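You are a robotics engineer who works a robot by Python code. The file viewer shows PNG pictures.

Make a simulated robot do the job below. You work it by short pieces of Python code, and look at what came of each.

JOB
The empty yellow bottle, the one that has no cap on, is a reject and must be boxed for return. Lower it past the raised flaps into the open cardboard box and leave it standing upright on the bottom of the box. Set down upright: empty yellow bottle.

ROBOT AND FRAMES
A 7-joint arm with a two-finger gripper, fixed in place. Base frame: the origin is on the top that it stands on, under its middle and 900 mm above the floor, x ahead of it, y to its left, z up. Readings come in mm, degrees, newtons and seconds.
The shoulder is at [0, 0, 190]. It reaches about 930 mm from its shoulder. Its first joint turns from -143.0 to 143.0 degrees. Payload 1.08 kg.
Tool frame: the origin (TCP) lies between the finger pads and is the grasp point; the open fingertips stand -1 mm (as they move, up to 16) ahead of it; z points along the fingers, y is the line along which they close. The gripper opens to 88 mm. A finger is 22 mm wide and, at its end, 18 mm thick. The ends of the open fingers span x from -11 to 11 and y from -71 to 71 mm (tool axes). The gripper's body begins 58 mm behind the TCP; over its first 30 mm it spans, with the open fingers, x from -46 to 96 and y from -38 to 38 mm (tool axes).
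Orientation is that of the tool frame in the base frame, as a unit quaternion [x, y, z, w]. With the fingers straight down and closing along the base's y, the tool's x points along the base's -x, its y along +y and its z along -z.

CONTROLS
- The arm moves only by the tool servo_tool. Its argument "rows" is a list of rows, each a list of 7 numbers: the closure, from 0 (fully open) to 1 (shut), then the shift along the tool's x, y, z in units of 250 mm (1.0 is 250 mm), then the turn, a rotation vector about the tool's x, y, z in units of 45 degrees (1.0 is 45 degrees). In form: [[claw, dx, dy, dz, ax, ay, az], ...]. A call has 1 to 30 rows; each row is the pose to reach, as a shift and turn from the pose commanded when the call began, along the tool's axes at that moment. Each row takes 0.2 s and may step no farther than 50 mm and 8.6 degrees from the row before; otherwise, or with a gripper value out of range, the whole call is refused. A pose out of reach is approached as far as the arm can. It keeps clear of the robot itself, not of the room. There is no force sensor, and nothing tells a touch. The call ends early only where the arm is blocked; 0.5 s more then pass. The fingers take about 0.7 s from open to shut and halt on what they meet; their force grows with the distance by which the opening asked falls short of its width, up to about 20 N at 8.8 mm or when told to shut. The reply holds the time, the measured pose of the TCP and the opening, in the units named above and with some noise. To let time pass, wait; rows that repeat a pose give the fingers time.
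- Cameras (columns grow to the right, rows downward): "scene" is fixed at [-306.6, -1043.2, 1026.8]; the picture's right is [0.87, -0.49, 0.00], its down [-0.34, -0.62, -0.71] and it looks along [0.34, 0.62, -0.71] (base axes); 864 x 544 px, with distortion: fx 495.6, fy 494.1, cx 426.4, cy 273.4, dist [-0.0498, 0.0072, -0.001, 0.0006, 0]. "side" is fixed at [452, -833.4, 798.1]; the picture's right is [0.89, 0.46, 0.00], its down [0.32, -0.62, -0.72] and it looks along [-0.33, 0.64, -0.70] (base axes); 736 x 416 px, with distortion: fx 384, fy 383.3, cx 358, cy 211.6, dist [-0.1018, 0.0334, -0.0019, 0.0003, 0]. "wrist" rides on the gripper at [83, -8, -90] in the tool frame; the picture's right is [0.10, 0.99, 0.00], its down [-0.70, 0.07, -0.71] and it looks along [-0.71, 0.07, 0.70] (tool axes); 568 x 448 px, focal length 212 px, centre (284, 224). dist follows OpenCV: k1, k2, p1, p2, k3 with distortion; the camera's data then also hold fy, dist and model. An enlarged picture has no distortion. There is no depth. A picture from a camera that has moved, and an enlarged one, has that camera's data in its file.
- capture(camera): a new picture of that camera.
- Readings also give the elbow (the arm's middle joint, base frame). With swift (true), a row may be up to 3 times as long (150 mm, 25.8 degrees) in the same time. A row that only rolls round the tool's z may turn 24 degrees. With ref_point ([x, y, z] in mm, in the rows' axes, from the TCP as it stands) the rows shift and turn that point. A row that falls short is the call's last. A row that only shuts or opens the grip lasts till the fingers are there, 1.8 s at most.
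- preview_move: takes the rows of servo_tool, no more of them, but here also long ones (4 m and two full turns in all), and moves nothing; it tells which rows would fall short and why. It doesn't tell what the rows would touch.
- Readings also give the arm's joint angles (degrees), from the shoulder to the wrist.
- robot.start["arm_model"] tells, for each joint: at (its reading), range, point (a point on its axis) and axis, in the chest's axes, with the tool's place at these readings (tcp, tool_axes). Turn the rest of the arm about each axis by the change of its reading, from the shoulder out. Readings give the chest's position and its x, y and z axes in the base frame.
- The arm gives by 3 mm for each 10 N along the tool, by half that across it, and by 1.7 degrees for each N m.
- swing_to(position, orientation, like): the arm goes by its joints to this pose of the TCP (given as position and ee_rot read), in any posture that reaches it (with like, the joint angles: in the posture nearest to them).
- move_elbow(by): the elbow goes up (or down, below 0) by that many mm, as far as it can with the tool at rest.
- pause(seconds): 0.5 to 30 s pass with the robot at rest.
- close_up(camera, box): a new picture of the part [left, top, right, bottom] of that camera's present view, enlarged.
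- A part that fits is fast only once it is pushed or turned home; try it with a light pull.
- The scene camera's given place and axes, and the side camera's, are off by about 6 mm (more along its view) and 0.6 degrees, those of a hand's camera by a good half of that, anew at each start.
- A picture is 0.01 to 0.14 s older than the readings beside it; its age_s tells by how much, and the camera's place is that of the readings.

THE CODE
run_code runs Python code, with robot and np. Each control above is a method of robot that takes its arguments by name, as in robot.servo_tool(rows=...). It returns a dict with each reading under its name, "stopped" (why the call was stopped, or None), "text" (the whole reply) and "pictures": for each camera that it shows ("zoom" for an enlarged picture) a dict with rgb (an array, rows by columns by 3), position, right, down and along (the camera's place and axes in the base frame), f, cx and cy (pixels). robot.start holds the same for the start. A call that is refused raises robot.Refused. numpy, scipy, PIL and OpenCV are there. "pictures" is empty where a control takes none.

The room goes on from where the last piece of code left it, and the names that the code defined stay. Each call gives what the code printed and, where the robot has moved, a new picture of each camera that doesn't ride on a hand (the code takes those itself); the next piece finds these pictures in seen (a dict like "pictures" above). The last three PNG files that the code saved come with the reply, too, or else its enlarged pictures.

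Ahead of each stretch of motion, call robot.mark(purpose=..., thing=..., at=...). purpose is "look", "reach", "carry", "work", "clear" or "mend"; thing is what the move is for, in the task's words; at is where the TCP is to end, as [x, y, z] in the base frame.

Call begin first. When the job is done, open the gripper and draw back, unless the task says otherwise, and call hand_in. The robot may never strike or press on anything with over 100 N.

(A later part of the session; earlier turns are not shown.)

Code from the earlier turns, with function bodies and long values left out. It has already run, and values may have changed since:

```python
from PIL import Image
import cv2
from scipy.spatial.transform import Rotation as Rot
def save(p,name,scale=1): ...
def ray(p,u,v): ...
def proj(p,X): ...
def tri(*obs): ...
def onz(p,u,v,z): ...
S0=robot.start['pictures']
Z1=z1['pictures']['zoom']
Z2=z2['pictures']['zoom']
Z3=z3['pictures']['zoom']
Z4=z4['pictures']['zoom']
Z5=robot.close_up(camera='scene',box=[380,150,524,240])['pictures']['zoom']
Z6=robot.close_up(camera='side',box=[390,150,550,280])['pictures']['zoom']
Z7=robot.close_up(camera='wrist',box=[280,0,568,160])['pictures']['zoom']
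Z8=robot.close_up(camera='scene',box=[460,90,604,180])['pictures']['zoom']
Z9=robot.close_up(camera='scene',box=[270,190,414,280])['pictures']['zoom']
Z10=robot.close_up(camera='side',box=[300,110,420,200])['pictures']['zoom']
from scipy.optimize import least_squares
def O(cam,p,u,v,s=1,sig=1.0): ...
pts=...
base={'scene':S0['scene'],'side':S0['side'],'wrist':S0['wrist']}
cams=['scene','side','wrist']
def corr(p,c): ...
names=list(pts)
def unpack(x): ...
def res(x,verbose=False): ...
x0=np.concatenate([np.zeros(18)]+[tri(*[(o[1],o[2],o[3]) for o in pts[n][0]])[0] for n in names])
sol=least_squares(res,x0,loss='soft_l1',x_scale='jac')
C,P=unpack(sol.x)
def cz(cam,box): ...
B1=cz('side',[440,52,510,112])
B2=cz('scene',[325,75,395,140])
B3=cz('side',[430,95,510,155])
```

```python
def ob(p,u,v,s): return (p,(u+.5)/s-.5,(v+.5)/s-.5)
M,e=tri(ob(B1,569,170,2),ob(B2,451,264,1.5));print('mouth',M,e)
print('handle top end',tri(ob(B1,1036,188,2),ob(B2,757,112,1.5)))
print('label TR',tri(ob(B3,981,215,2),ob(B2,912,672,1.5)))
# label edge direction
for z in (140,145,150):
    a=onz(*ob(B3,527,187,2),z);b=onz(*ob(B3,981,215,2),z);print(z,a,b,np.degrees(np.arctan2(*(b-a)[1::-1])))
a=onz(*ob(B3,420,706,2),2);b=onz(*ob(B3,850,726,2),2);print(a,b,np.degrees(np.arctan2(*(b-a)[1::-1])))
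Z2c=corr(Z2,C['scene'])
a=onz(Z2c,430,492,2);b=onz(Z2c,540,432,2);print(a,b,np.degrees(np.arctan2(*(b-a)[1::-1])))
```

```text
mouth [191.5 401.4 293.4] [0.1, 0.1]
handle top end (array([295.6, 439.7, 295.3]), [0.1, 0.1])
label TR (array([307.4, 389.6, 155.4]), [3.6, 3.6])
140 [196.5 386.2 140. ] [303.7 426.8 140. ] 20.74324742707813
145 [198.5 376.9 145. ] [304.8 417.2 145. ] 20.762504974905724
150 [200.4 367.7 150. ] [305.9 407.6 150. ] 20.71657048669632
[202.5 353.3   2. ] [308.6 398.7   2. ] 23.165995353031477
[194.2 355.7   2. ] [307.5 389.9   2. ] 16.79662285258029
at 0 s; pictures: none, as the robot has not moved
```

```python
yaw=20.5
ul=np.array([np.cos(np.radians(yaw)),np.sin(np.radians(yaw)),0]);un=np.array([-ul[1],ul[0],0])
M0=np.array([M[0],M[1],0])
def onplane(o3,off):
    o,d=ray(*o3);t=((M0+off*un-o)@un)/(d@un);X=o+t*d
    return round((X-M0)@ul,1),round(X[2],1)
print('handle near-top edge',[onplane(ob(B1,u,v,2),-11) for u,v in [(620,362),(700,322),(800,277),(900,235),(960,215),(1040,215)]])
print('handle far-top edge',[onplane(ob(B1,u,v,2),11) for u,v in [(650,278),(750,243),(850,207),(920,182),(990,171),(1030,176)]])
print('hole upper edge',[onplane(ob(B1,u,v,2),-11) for u,v in [(690,400),(740,370),(800,340),(870,312),(915,318)]])
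print('sides',[onplane(ob(B3,u,v,2),0) for u,v in [(380,180),(335,480)]],[onplane(ob(B3,u,v,2),-35) for u,v in [(1080,150),(950,630),(335,640)]])
print('label',[onplane(ob(B3,u,v,2),-42) for u,v in [(527,187),(981,215),(440,641),(860,668),(420,706),(850,726)]])
print('scene handle',[onplane(ob(B2,u,v,1.5),11) for u,v in [(535,292),(600,222),(665,150),(720,106)]])
# other bottle
print('other cap',onz(corr(Z1,C['side']),117,82,297), 'other handle',onz(corr(Z1,C['side']),155,45,296))
print('table back',onz(*ob(B3,200,310,2),0),onz(*ob(B3,1300,588,2),0))
def Rdown(yawdeg):
    return Rot.from_euler('z',yawdeg,degrees=True)*Rot.from_quat([0,1,0,0])
cur={'p':np.array(robot.start['position']),'R':Rot.from_quat(robot.start['ee_rot'])}
def row(claw,p,R,p0=None,R0=None):
    p0=cur['p'] if p0 is None else p0;R0=cur['R'] if R0 is None else R0
    return [float(claw)]+list(map(float,R0.inv().apply(np.array(p)-p0)/250))+list(map(float,np.degrees((R0.inv()*R).as_rotvec())/45))
wp=[((430,100,380),8),((250,420,380),20.5),((250,420,265),20.5),((250,420,400),20.5),((400,200,480),0),((430,-100,520),-20),((116,-383,520),-60),((116,-383,0),-60)]
r=robot.preview_move(rows=[row(0,p,Rdown(y)) for p,y in wp]);print(r['text'])
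```

```text
handle near-top edge [(np.float64(19.9), np.float64(251.1)), (np.float64(37.1), np.float64(262.3)), (np.float64(58.4), np.float64(274.9)), (np.float64(79.6), np.float64(286.5)), (np.float64(92.4), np.float64(292.2)), (np.float64(111.1), np.float64(293.2))]
handle far-top edge [(np.float64(26.6), np.float64(263.2)), (np.float64(48.9), np.float64(273.4)), (np.float64(70.8), np.float64(283.7)), (np.float64(86.0), np.float64(290.7)), (np.float64(101.9), np.float64(294.3)), (np.float64(111.6), np.float64(293.6))]
hole upper edge [(np.float64(38.8), np.float64(242.4)), (np.float64(49.2), np.float64(250.7)), (np.float64(61.9), np.float64(259.2)), (np.float64(77.0), np.float64(267.2)), (np.float64(88.0), np.float64(266.3))]
sides [(np.float64(-36.0), np.float64(130.8)), (np.float64(-33.8), np.float64(40.4))] [(np.float64(128.7), np.float64(169.7)), (np.float64(129.9), np.float64(28.9)), (np.float64(-30.6), np.float64(12.0))]
label [(np.float64(-4.6), np.float64(153.9)), (np.float64(107.5), np.float64(154.1)), (np.float64(-3.7), np.float64(18.6)), (np.float64(107.6), np.float64(19.5)), (np.float64(-5.5), np.float64(-2.6)), (np.float64(109.1), np.float64(1.0))]
scene handle [(np.float64(36.4), np.float64(268.5)), (np.float64(61.7), np.float64(278.7)), (np.float64(87.2), np.float64(289.5)), (np.float64(108.4), np.float64(294.2))]
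other cap [ 27.2 319.8 297. ] other handle [ 25.4 426.2 296. ]
table back [ 77.2 526.7   0. ] [402.6 528.    0. ]
would fall short: row 5, 6, 7 (row 5: joint 6 at its end (1 is at the shoulder); short by 114.0 mm and 8.0 degrees; another posture of the arm reaches the last pose)
at 0 s; pictures: scene, side
```

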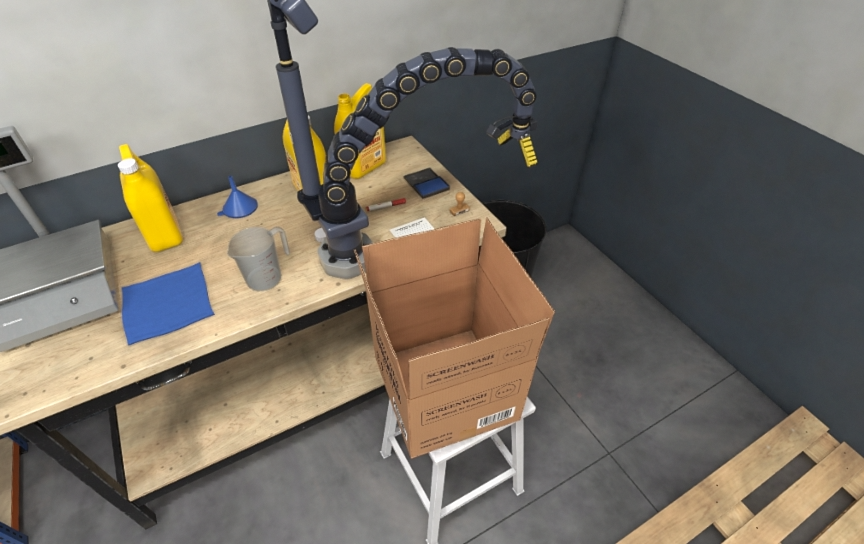

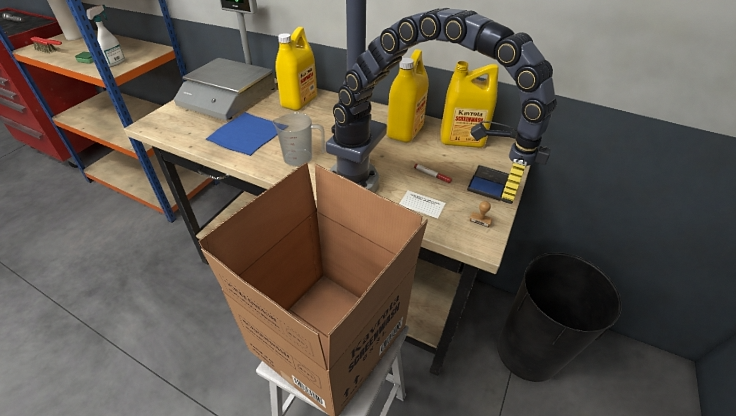

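```python
def Ry(a): return Rot.from_euler('y',a,degrees=True).as_matrix()
def Rx(a): return Rot.from_euler('x',a,degrees=True).as_matrix()
def Rz(a): return Rot.from_euler('z',a,degrees=True).as_matrix()
def fk(q):
    R=Rz(-q[0]);p=np.array([0,0,276.]);J=[p.copy()]
    def adv(L):
        nonlocal p
        p=p+R[:,2]*L;J.append(p.copy())
    for i in range(3): R=R@Ry(q[1]);adv(56)
    for i in range(2): R=R@Rx(-q[2]*S3);adv(56)
    for i in range(4): R=R@Ry(q[3]);adv(56)
    R=R@Rz(q[4]);adv(54)
    for i in range(2): R=R@Ry(q[5]);adv(56)
    R=R@Ry(q[5]);adv(60);R=R@Rz(q[6]);adv(115)
    return p,R,np.array(J)
q0=np.array(robot.start['arm_model']['at'])
for S3 in (1,-1):
    p,R,J=fk(q0);print(S3,p.round(1),R.round(3).tolist(),J[8].round(1))
S3=-1
def Rt(az,t): return Rot.from_matrix(Rz(az)@Ry(180-t))
lo=np.array([r[0] for r in robot.start['arm_model']['range']]);hi=np.array([r[1] for r in robot.start['arm_model']['range']])
def ik(p,R,qi):
    def f(q):
        a,b,_=fk(q)
        return np.concatenate([a-p,200*(Rot.from_matrix(b)*R.inv()).as_rotvec(),0.002*(q-qi)*[1,3,4,4,1,3,1]])
    s=least_squares(f,np.clip(qi,lo+.01,hi-.01),bounds=(lo,hi));return s.x,np.linalg.norm(s.fun[:6])
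for t in (10,15,20,25):
  for az in (-73,-98.8):
    out=[]
    for z in (480,500,520,540,560):
        q,e=ik(np.array([116,-390,z]),Rt(az,t),np.array([73,8,0,10,0,35,0.]));out.append((z,round(e,1),round(q[5],1)))
    print(t,az,out)
# inside bottom of the box
Z3c=corr(Z3,C['side']);Z4c=corr(Z4,C['scene'])
for z in (-255,-260,-265,-270): print(z,onz(*ob(Z3c,770,381,2),z),onz(*ob(Z4c,931,520,2),z))
print('rim',onz(*ob(Z3c,749,187,2),43),onz(*ob(Z4c,954,256,2),43))
print('seam',onz(*ob(Z3c,668,486,2),-264),onz(*ob(Z3c,780,562,2),-264))
```

```text
1 [ 457.  -157.8  304.1] [[-1.0, 0.013, 0.005], [0.013, 1.0, 0.013], [-0.005, 0.014, -1.0]] [ 283.5 -100.4  569.6]
-1 [ 457.9 -155.1  304.1] [[-1.0, 0.0, -0.0], [0.0, 1.0, -0.0], [0.0, -0.0, -1.0]] [284.9 -96.3 569.6]
10 -73 [(480, np.float64(0.0), np.float64(33.5)), (500, np.float64(0.0), np.float64(35.7)), (520, np.float64(0.0), np.float64(38.1)), (540, np.float64(6.8), np.float64(39.0)), (560, np.float64(17.5), np.float64(39.0))]
10 -98.8 [(480, np.float64(0.0), np.float64(34.1)), (500, np.float64(0.0), np.float64(36.3)), (520, np.float64(0.0), np.float64(38.7)), (540, np.float64(9.5), np.float64(39.0)), (560, np.float64(20.2), np.float64(39.0))]
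15 -73 [(480, np.float64(0.0), np.float64(30.5)), (500, np.float64(0.0), np.float64(32.5)), (520, np.float64(0.0), np.float64(34.7)), (540, np.float64(0.0), np.float64(37.1)), (560, np.float64(3.3), np.float64(39.0))]
15 -98.8 [(480, np.float64(0.0), np.float64(31.4)), (500, np.float64(0.0), np.float64(33.4)), (520, np.float64(0.0), np.float64(35.6)), (540, np.float64(0.0), np.float64(38.1)), (560, np.float64(7.2), np.float64(39.0))]
20 -73 [(480, np.float64(0.0), np.float64(27.5)), (500, np.float64(0.0), np.float64(29.4)), (520, np.float64(0.0), np.float64(31.4)), (540, np.float64(0.0), np.float64(33.6)), (560, np.float64(0.0), np.float64(36.1))]
20 -98.8 [(480, np.float64(0.0), np.float64(28.7)), (500, np.float64(0.0), np.float64(30.6)), (520, np.float64(0.0), np.float64(32.7)), (540, np.float64(0.0), np.float64(34.9)), (560, np.float64(0.0), np.float64(37.4))]
25 -73 [(480, np.float64(0.0), np.float64(24.5)), (500, np.float64(0.0), np.float64(26.4)), (520, np.float64(0.0), np.float64(28.3)), (540, np.float64(0.0), np.float64(30.4)), (560, np.float64(0.0), np.float64(32.6))]
25 -98.8 [(480, np.float64(0.0), np.float64(26.0)), (500, np.float64(0.0), np.float64(27.9)), (520, np.float64(0.0), np.float64(29.8)), (540, np.float64(0.0), np.float64(31.9)), (560, np.float64(0.0), np.float64(34.2))]
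-255 [  -7.7 -201.  -255. ] [ 301.8 -250.  -255. ]
-260 [  -9.9 -198.  -260. ] [ 304.2 -246.9 -260. ]
-265 [ -12.1 -195.  -265. ] [ 306.6 -243.8 -265. ]
-270 [ -14.2 -192.  -270. ] [ 308.9 -240.7 -270. ]
rim [ -12.6 -196.8   43. ] [ 300.9 -244.1   43. ]
seam [ -36.  -360.9 -264. ] [ 112.2 -379.9 -264. ]
at 0 s; pictures: none, as the robot has not moved
```

```python
from scipy.interpolate import CubicSpline, PchipInterpolator
from scipy.spatial.transform import Slerp
T=18
Rg=Rt(yaw,T);zg=Rg.as_matrix()[:,2]
G=M0+ul*60+np.array([0,0,266.]);PRE=G-zg*85
print(G,PRE)
for p,az in [(G,yaw),(np.array([116,-392,3.]),-98.8),(np.array([116,-392,150.]),-98.8)]:
    q,e=ik(p,Rt(az,T),np.array([-np.degrees(np.arctan2(p[1],p[0])),13,0,20,0,20,0.]));print(q.round(1),round(e,2));print(fk(q)[2].round(0).tolist())
def timed(Ps,Rs,vmax=42,wmax=7.0,ramp=3,rampout=None):
    # resample a dense pose list into rows with a smooth speed profile
    Ps=np.array(Ps);rampout=ramp if rampout is None else rampout
    d=np.maximum(np.linalg.norm(np.diff(Ps,axis=0),axis=1)/vmax,np.degrees((Rs[:-1].inv()*Rs[1:]).magnitude())/wmax)+1e-9
    s=np.concatenate([[0],np.cumsum(d)])
    n=1
    while True:
        k=np.arange(n)+.5
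        w=np.minimum(1,np.minimum(np.sin(np.minimum(k/ramp,1)*np.pi/2),np.sin(np.minimum((n-k)/rampout,1)*np.pi/2)))
        if w.sum()>=s[-1]: break
        n+=1
    t=np.minimum(np.cumsum(w)/w.sum()*s[-1],s[-1])
    return np.stack([np.interp(t,s,Ps[:,i]) for i in range(3)],1),Slerp(s,Rs)(t)
def sm(u): u=np.clip(u,0,1);return u*u*(3-2*u)
def cyl(p): return np.hypot(p[0],p[1]),np.degrees(np.arctan2(p[1],p[0])),p[2]
u=np.linspace(0,1,200)
r0,a0,z0=cyl(cur['p']);r1,a1,z1_=cyl(PRE)
aa=np.radians(a0+(a1-a0)*u);rr=r0+(r1-r0)*u;zz=z0+(z1_-z0)*sm(u/0.7)+14*np.sin(np.pi*u)
Ps=np.stack([rr*np.cos(aa),rr*np.sin(aa),zz],1)
Rs=Slerp([0,1],Rot.concatenate([cur['R'],Rg]))(u)
Pa,Ra=timed(Ps,Rs)
rowsA=[row(0,p,R) for p,R in zip(Pa,Ra)]
print(len(rowsA),Pa.round(0).tolist())
extra=[(G,yaw),(G+[0,0,60],yaw),((370,260,430),0),((440,0,510),-32),((330,-270,520),-68),((116,-392,515),-98.8),((116,-392,250),-98.8),((116,-392,0),-98.8)]
print(robot.preview_move(rows=rowsA+[row(0,p,Rt(a,T)) for p,a in extra])['text'])
```

```text
[247.70033135 422.41244288 266.        ] [223.09728326 413.21374012 346.83980389]
[-61.6  11.2  -3.8  20.4  -8.2  17.4  50.5] 0.0
[[0.0, 0.0, 276.0], [5.0, 10.0, 331.0], [15.0, 28.0, 383.0], [30.0, 56.0, 429.0], [41.0, 85.0, 476.0], [49.0, 115.0, 522.0], [65.0, 158.0, 555.0], [85.0, 208.0, 569.0], [108.0, 259.0, 564.0], [132.0, 304.0, 541.0], [154.0, 347.0, 517.0], [177.0, 382.0, 480.0], [197.0, 403.0, 432.0], [214.0, 410.0, 375.0], [248.0, 422.0, 266.0]]
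[70.9 19.5 -4.8 29.3 28.1 -4.   8.5] 0.0
[[0.0, 0.0, 276.0], [6.0, -18.0, 329.0], [18.0, -51.0, 372.0], [33.0, -96.0, 401.0], [53.0, -140.0, 430.0], [78.0, -181.0, 459.0], [103.0, -231.0, 461.0], [124.0, -276.0, 435.0], [135.0, -305.0, 388.0], [132.0, -311.0, 333.0], [130.0, -316.0, 279.0], [127.0, -325.0, 224.0], [124.0, -339.0, 169.0], [121.0, -357.0, 112.0], [116.0, -392.0, 3.0]]
[71.5 10.5 -7.3 30.4  9.2  3.8 28. ] 0.0
[[0.0, 0.0, 276.0], [3.0, -10.0, 331.0], [10.0, -29.0, 383.0], [19.0, -57.0, 431.0], [35.0, -82.0, 478.0], [58.0, -104.0, 524.0], [85.0, -147.0, 549.0], [109.0, -197.0, 546.0], [124.0, -242.0, 516.0], [125.0, -269.0, 467.0], [126.0, -294.0, 419.0], [126.0, -318.0, 369.0], [124.0, -339.0, 316.0], [121.0, -357.0, 259.0], [116.0, -392.0, 150.0]]
19 [[460.0, -145.0, 304.0], [468.0, -118.0, 306.0], [475.0, -80.0, 311.0], [479.0, -41.0, 317.0], [480.0, -2.0, 323.0], [478.0, 38.0, 330.0], [472.0, 76.0, 337.0], [463.0, 115.0, 343.0], [452.0, 152.0, 349.0], [437.0, 189.0, 354.0], [419.0, 224.0, 357.0], [398.0, 258.0, 359.0], [374.0, 290.0, 358.0], [348.0, 320.0, 356.0], [319.0, 348.0, 354.0], [288.0, 373.0, 352.0], [256.0, 394.0, 349.0], [232.0, 408.0, 348.0], [223.0, 413.0, 347.0]]
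every row is in reach
at 0 s; pictures: scene, side
```

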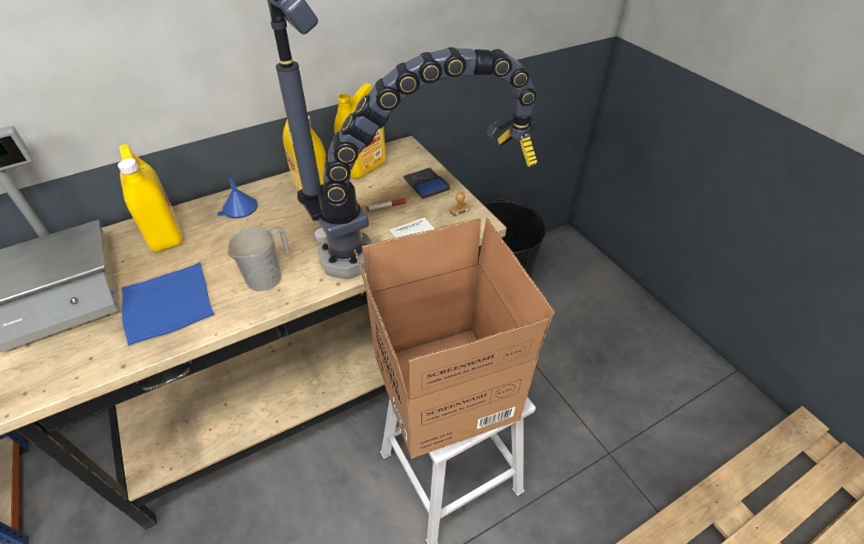

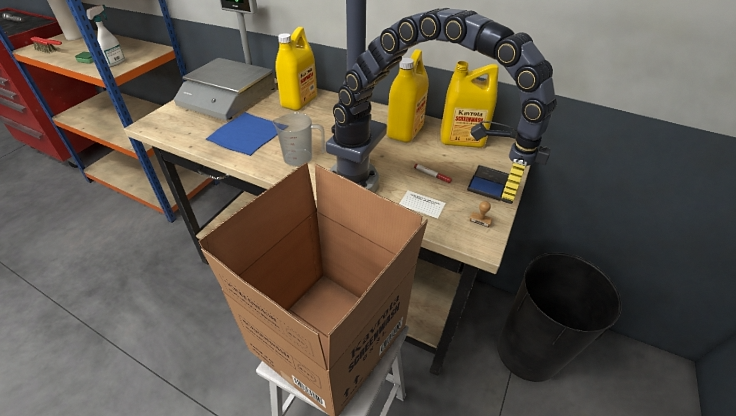

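```python
Sc=corr(S0['scene'],C['scene']);Sd=corr(S0['side'],C['side'])
K1=cz('scene',[230,0,400,230]);K2=cz('side',[310,0,420,120])
save(K1,'a.png',1.5);save(K2,'b.png',1.5)
def vline(obs):
    A=[];b=[]
    for p,u,v in obs:
        o,d=ray(p,u,v);n=np.cross(d,[0,0,1]);n/=np.linalg.norm(n);A.append(n[:2]);b.append(n[:2]@o[:2])
    return np.linalg.lstsq(np.array(A),np.array(b),rcond=None)[0]
print(vline([(Sc,292,90),(Sc,304,160),(Sd,356,20),(Sd,356,45)]))
```

```text
[-42.75038658 101.02650946]
at 0 s; pictures: a.png, b.png
```

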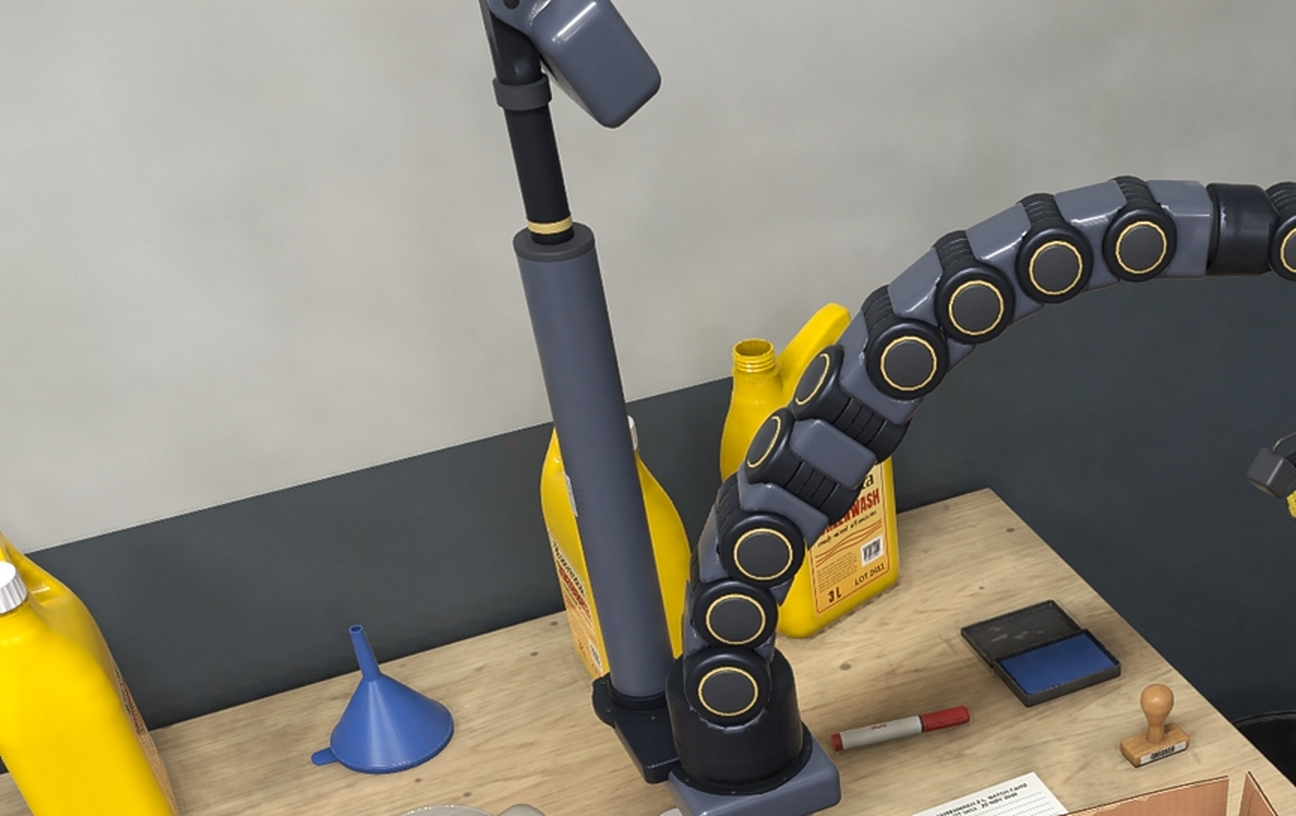

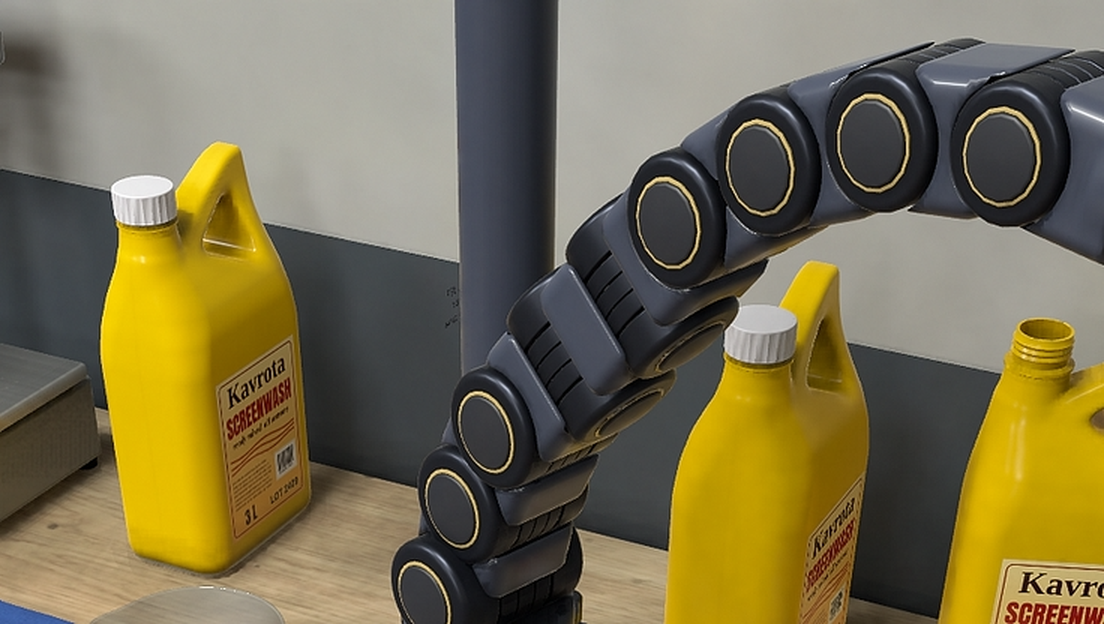

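```python
def go(claws,Ps,Rs):
    if np.isscalar(claws): claws=[claws]*len(Ps)
    r=robot.servo_tool(rows=[row(c,p,R) for c,p,R in zip(claws,Ps,Rs)])
    cur['p']=np.array(Ps[-1]);cur['R']=Rs[len(Ps)-1]
    print(r['text']);print('stopped',r['stopped'],'err',(np.array(r['position'])-cur['p']).round(1),np.degrees((Rot.from_quat(r['ee_rot'])*cur['R'].inv()).as_rotvec()).round(2))
    return r
robot.mark(purpose='reach',thing='empty yellow bottle',at=[float(v) for v in G])
r=go(0,Pa,Ra)
W1=robot.capture(camera='wrist')['pictures']['wrist']
def overlay(p,pts,name,scale=2):
    im=cv2.resize(p['rgb'],None,fx=scale,fy=scale,interpolation=cv2.INTER_CUBIC).copy()
    for X in pts:
        a=(proj(p,X)[0]+.5)*scale-.5;cv2.drawMarker(im,(int(round(a[0])),int(round(a[1]))),(255,0,255),cv2.MARKER_CROSS,12,1)
    Image.fromarray(im).save(name)
marks=[M,M0+ul*60+[0,0,277],M0+ul*111+[0,0,294],G]
overlay(W1,marks,'a.png')
D1=cz('side',[420,10,540,120]);D2=cz('scene',[290,30,430,170])
overlay(D1,marks+[r['position']],'b.png',2);overlay(D2,marks+[r['position']],'c.png',1.5)
```

```text
clock: 5.2
position: [227.5, 412.0, 349.0]
ee_rot: [-0.175, 0.972, 0.028, 0.154]
grip_width: 88.2
joint angles: [-52.5, 8.3, -11.8, 17.8, 9.3, 23.0, 42.7]
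elbow: [70.5, 234.6, 601.4]
joints allow a turn about the tool's z of: [10.0, -220.0]
chest position: [1.0, 0.6, 276.0]
chest axes: [[1.0, 0.0, 0.0], [0.0, 1.0, 0.0], [0.0, 0.0, 1.0]]
stopped None err [ 4.4 -1.2  2.2] [ 0.03  0.   -0.08]
at 5 s; pictures: scene, side, a.png, b.png, c.png
```

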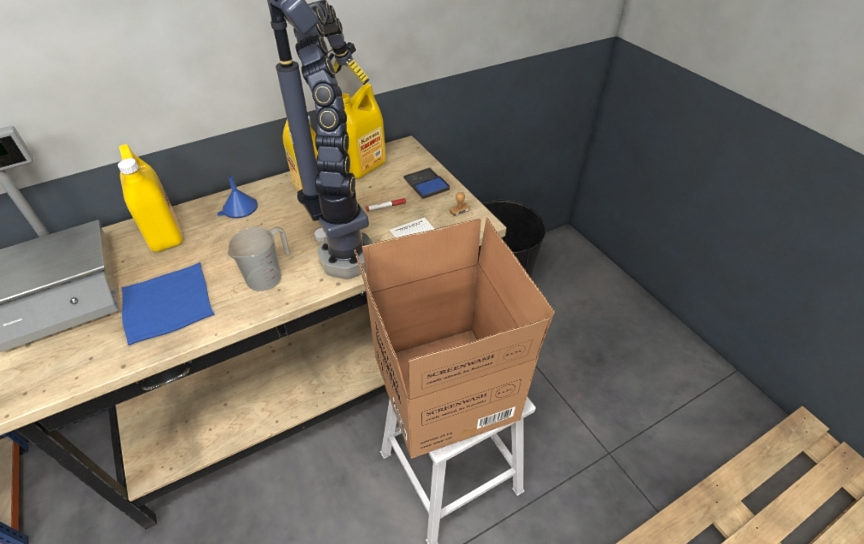

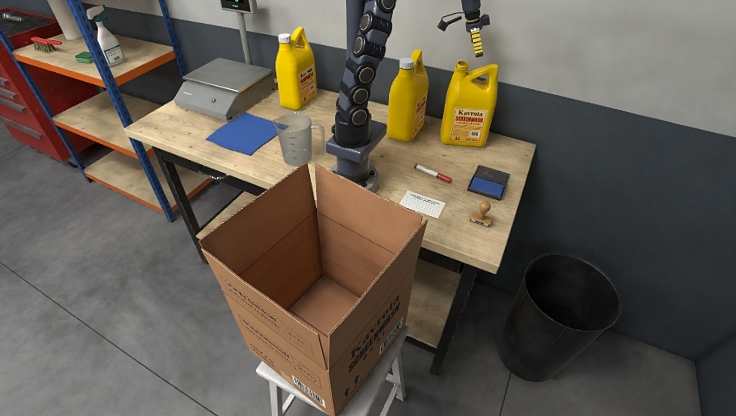

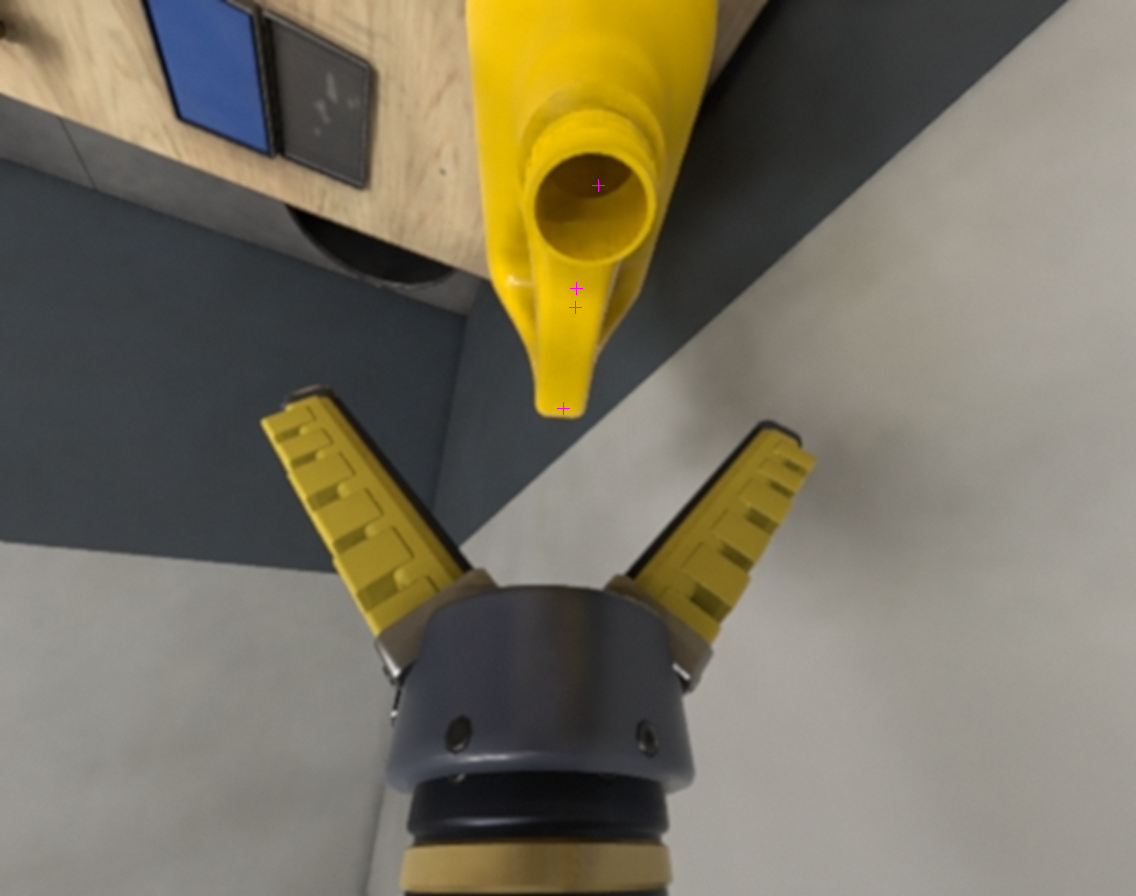

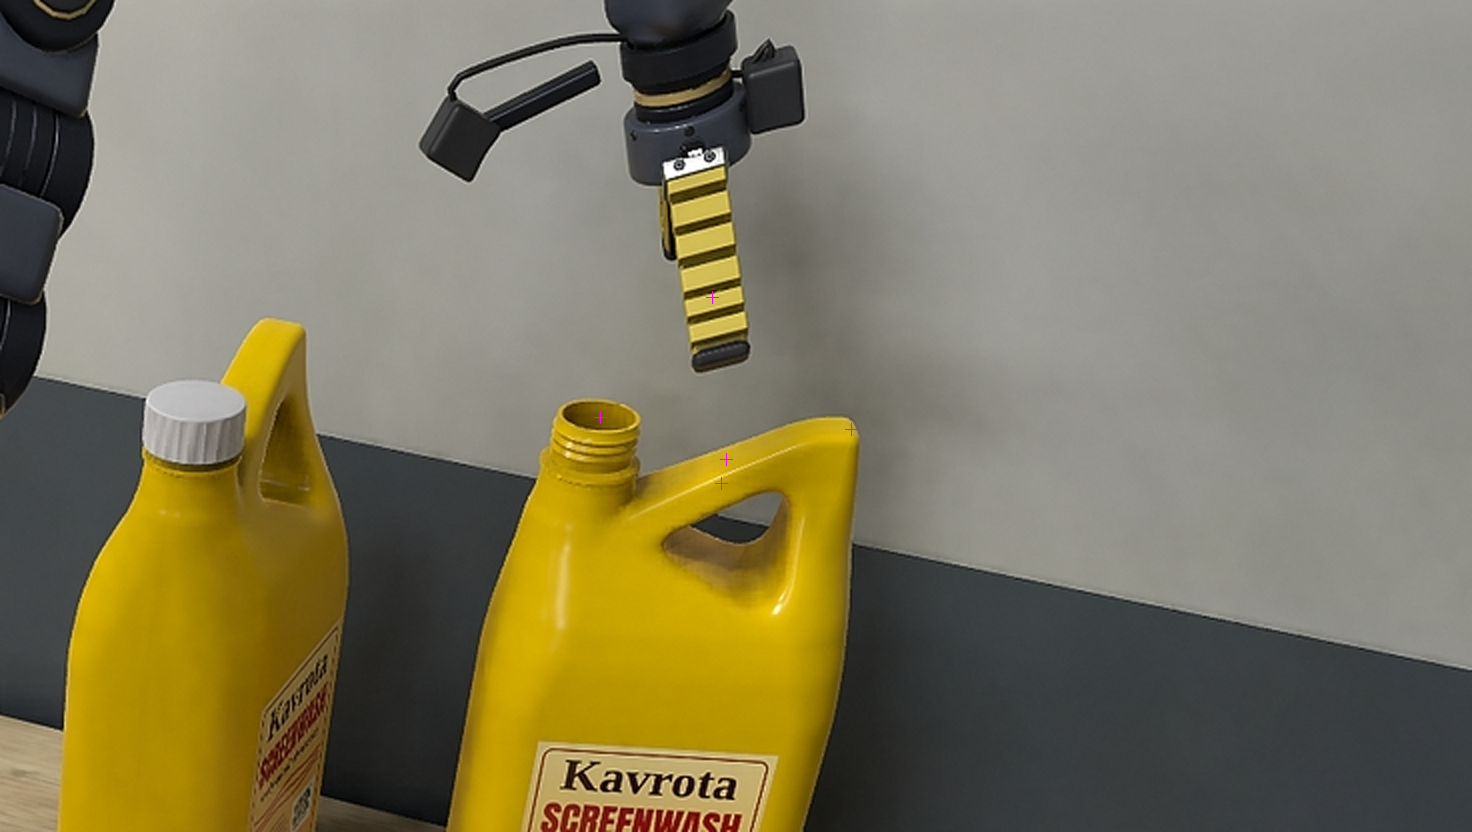

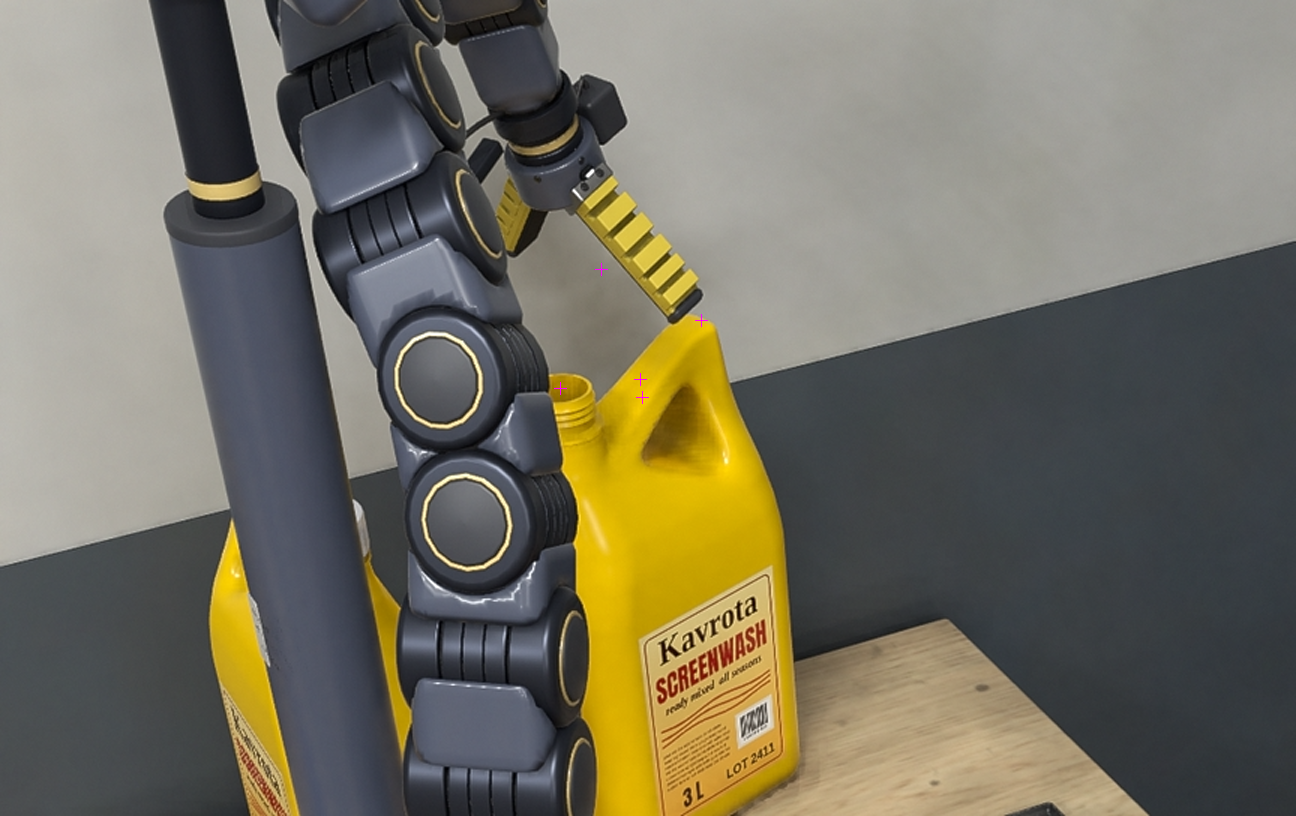

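```python
c=robot.capture(camera='wrist');print(c['text'],list(c.keys()))
print(W1['position'],c['pictures']['wrist']['position'])
Rm=Rot.from_quat(r['ee_rot']);print(Rm.inv().apply(W1['position']-np.array(r['position'])))
print(fk(np.array(r['joint angles']))[2].round(0).tolist())
# wrist correction carried in the tool frame
R0=Rot.from_quat(robot.start['ee_rot'])
def wcorr(p,Rnow):
    D=Rnow*R0.inv();return corr(p,np.concatenate([D.apply(C['wrist'][:3]),D.apply(C['wrist'][3:])]))
W1c=wcorr(W1,Rm)
print(proj(W1c,marks)*2, onz(*ob(W1c,594,208,2),293.4), onz(*ob(W1c,560,416,2),294))
uu=np.linspace(0,1,50)
Pd,Rd=timed(PRE+(G-PRE)*uu[:,None],Rot.concatenate([Rg]*50),vmax=22,ramp=2)
print(robot.preview_move(rows=[row(0,p,R) for p,R in zip(Pd,Rd)])['text'])
```

```text
taken ['stopped', 'text', 'taken', 'pictures']
[131.3 367.5 407.8] [131.3 367.5 407.8]
[ 82.31911164  -8.1131374  -88.59949695]
[[0.0, 0.0, 276.0], [5.0, 6.0, 331.0], [15.0, 19.0, 385.0], [29.0, 38.0, 436.0], [34.0, 63.0, 486.0], [29.0, 94.0, 532.0], [34.0, 136.0, 569.0], [49.0, 184.0, 593.0], [71.0, 235.0, 602.0], [98.0, 283.0, 595.0], [125.0, 329.0, 588.0], [153.0, 369.0, 560.0], [178.0, 393.0, 516.0], [195.0, 400.0, 459.0], [228.0, 412.0, 349.0]]
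[[585.04705693 193.88744782]
 [566.73095592 307.73502349]
 [556.41432153 405.42122622]
 [567.45703689 289.20231214]] [193.9 405.5 293.4] [303.8 445.9 294. ]
every row is in reach
at 5 s; pictures: scene, side
```

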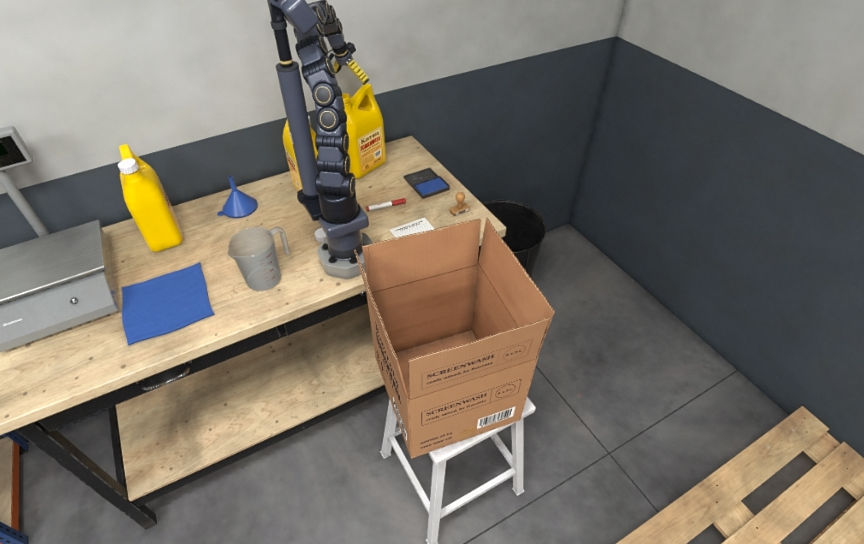

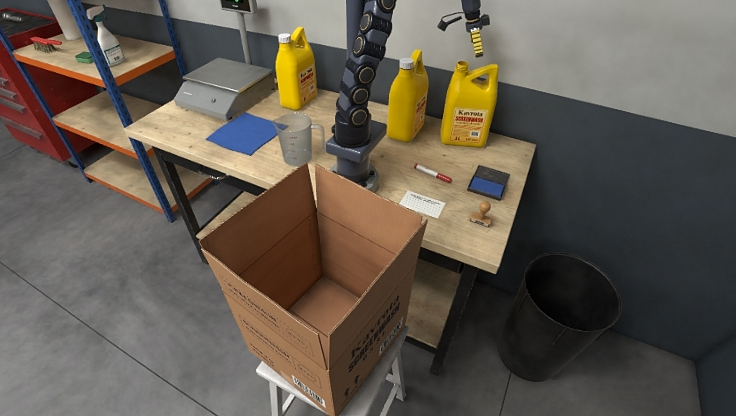

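```python
G=M0+ul*58+un*0.5+np.array([0,0,265.]);
Pd,Rd=timed(PRE+(G-PRE)*uu[:,None],Rot.concatenate([Rg]*50),vmax=22,ramp=2)
robot.mark(purpose='reach',thing='empty yellow bottle',at=[float(v) for v in G])
r=go(list(np.linspace(0.06,0.35,len(Pd))),Pd,Rd)
W2=robot.capture(camera='wrist')['pictures']['wrist']
overlay(W2,[G,r['position']],'a.png')
D1=cz('side',[430,30,530,110]);D2=cz('scene',[310,50,410,140])
overlay(D1,[G,r['position']],'b.png',2);overlay(D2,[G,r['position']],'c.png',1.5)
```

```text
clock: 6.8
position: [246.9, 423.3, 267.2]
ee_rot: [-0.173, 0.973, 0.027, 0.152]
grip_width: 58.7
joint angles: [-51.9, 10.9, -12.8, 19.7, 10.0, 18.0, 43.3]
elbow: [92.0, 265.3, 558.5]
joints allow a turn about the tool's z of: [130.0, -210.0]
chest position: [1.0, 0.6, 276.0]
chest axes: [[1.0, 0.0, 0.0], [0.0, 1.0, 0.0], [0.0, 0.0, 1.0]]
stopped None err [1.2 1.1 2.2] [-0.09  0.23 -0.34]
at 7 s; pictures: scene, side, a.png, b.png, c.png
```

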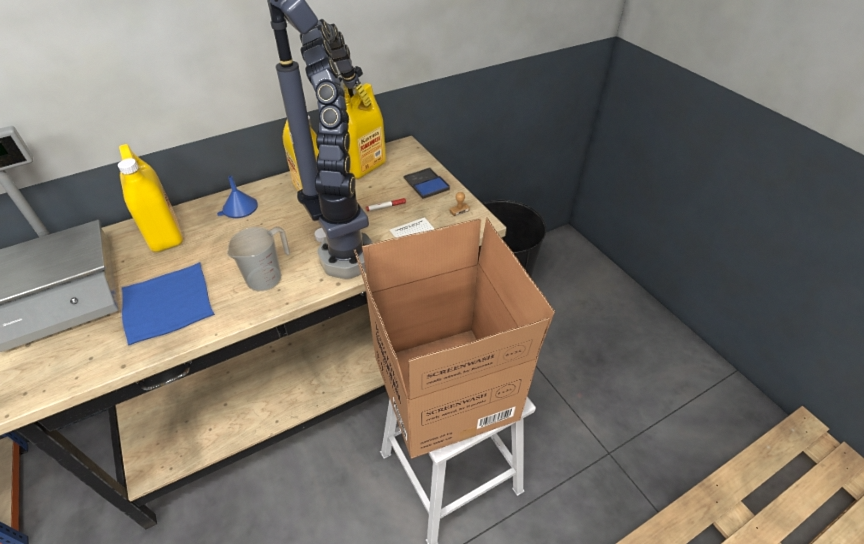

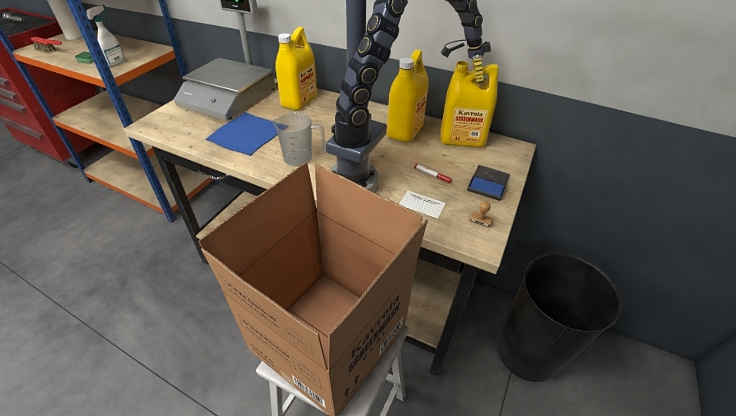

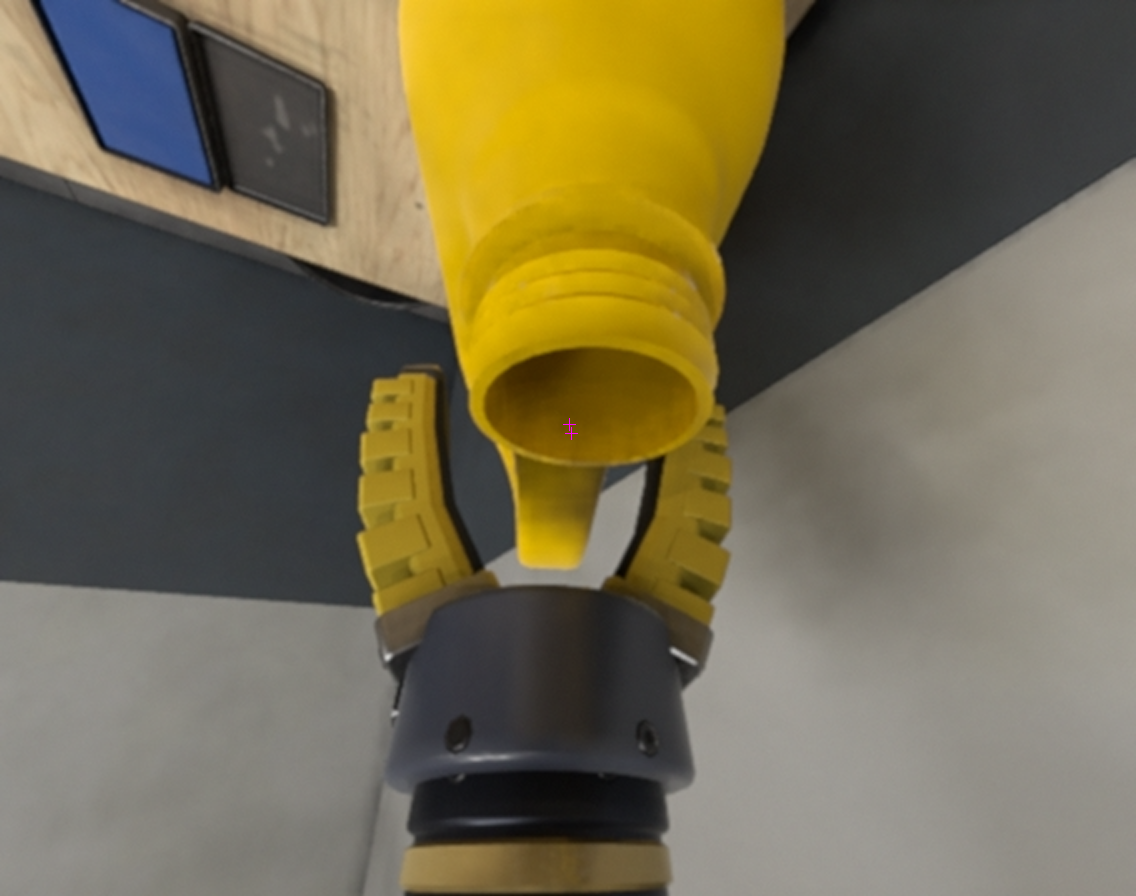

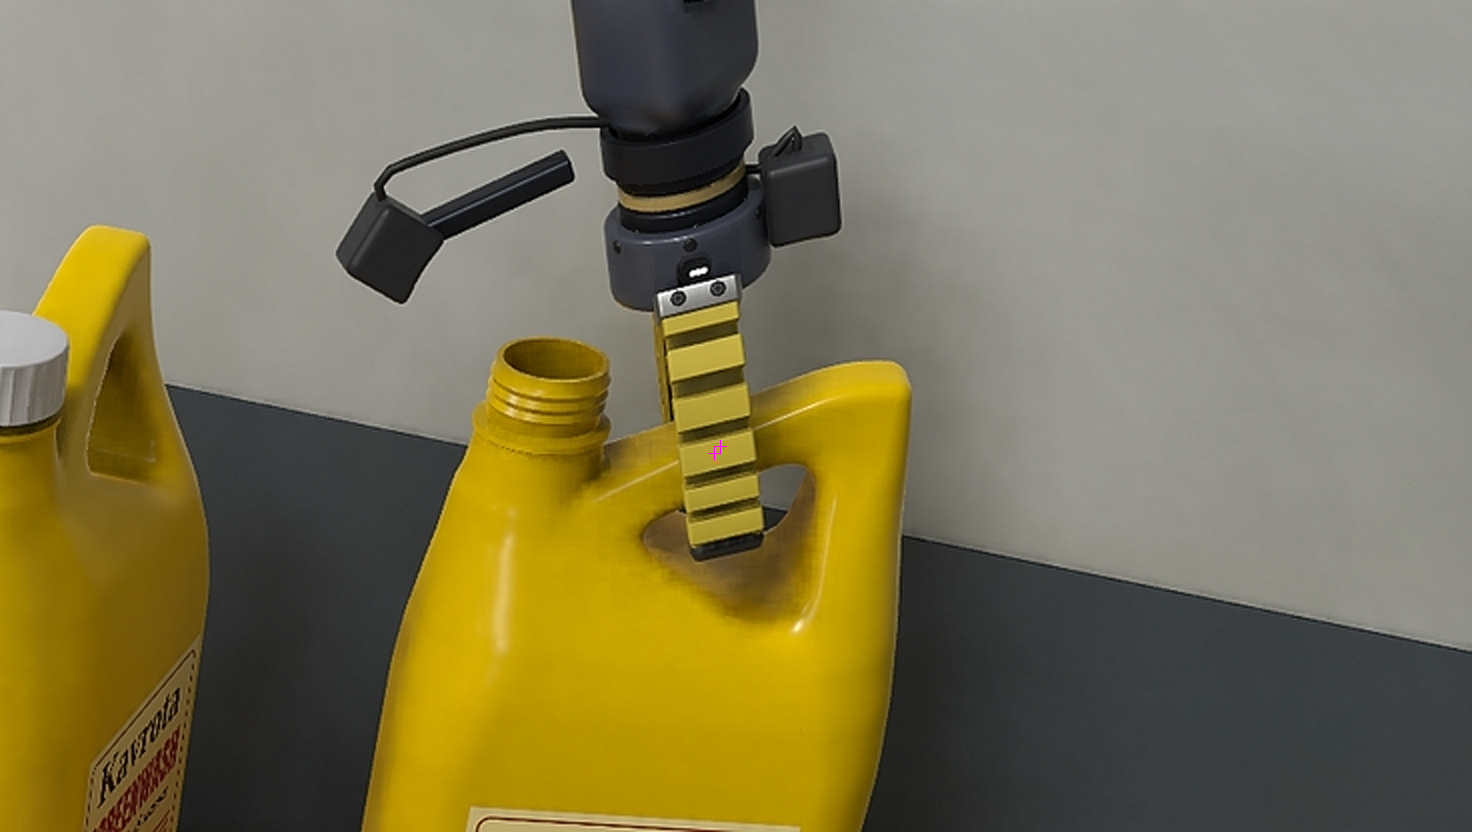

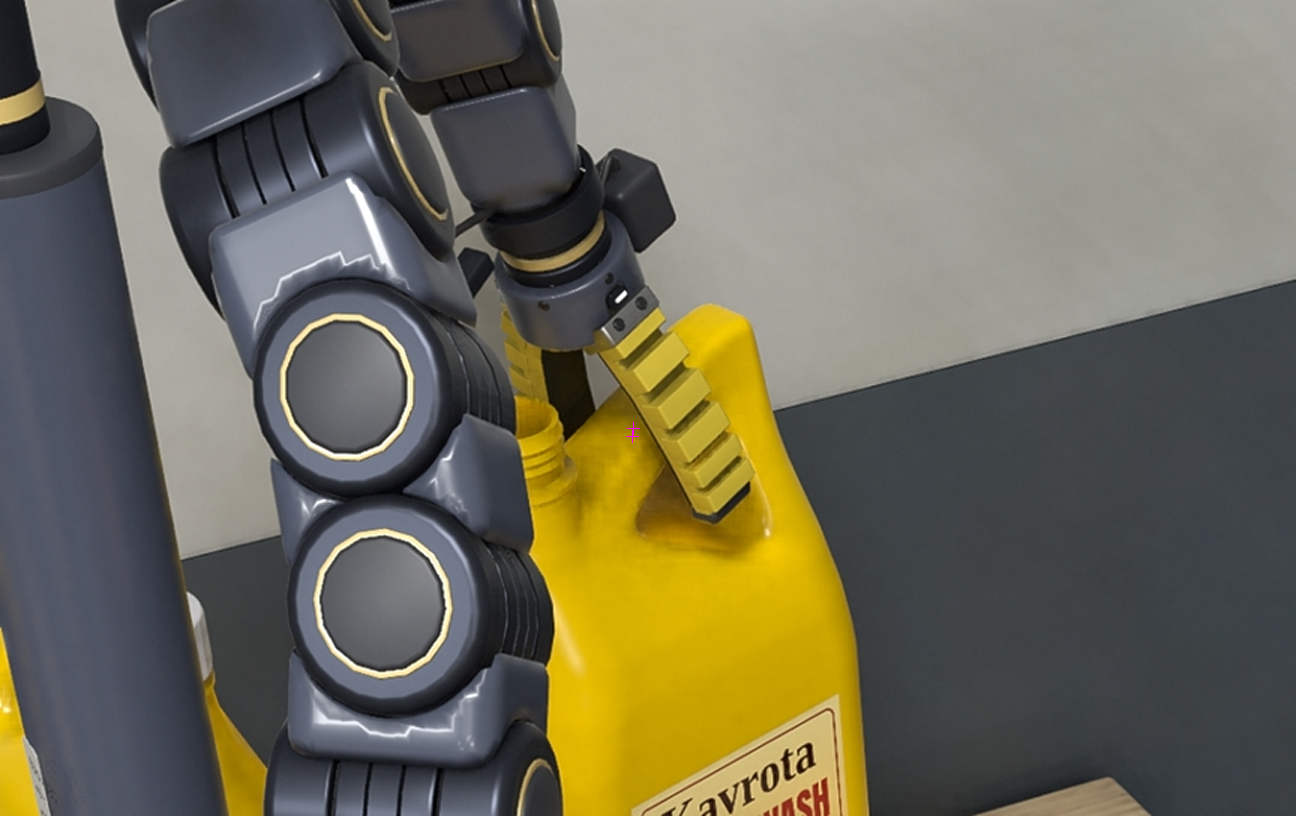

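```python
r=go([1.0],[cur['p']],Rot.concatenate([Rg]))
rg=r
W3=robot.capture(camera='wrist')['pictures']['wrist']
overlay(W3,[G,r['position']],'a.png')
D3=cz('side',[410,30,530,155]);D4=cz('scene',[310,50,410,190])
overlay(D3,[M,r['position']],'b.png',2);overlay(D4,[M,r['position']],'c.png',1.5)
```

```text
clock: 7.8
position: [247.4, 423.4, 267.6]
ee_rot: [-0.174, 0.972, 0.028, 0.155]
grip_width: 37.8
joint angles: [-52.0, 10.8, -12.8, 19.8, 10.0, 17.9, 43.4]
elbow: [89.1, 266.6, 558.3]
joints allow a turn about the tool's z of: [130.0, -210.0]
chest position: [1.0, 0.6, 276.0]
chest axes: [[1.0, 0.0, 0.0], [0.0, 1.0, 0.0], [0.0, 0.0, 1.0]]
stopped None err [1.7 1.2 2.6] [ 0.07 -0.11 -0.2 ]
at 8 s; pictures: scene, side, a.png, b.png, c.png
```

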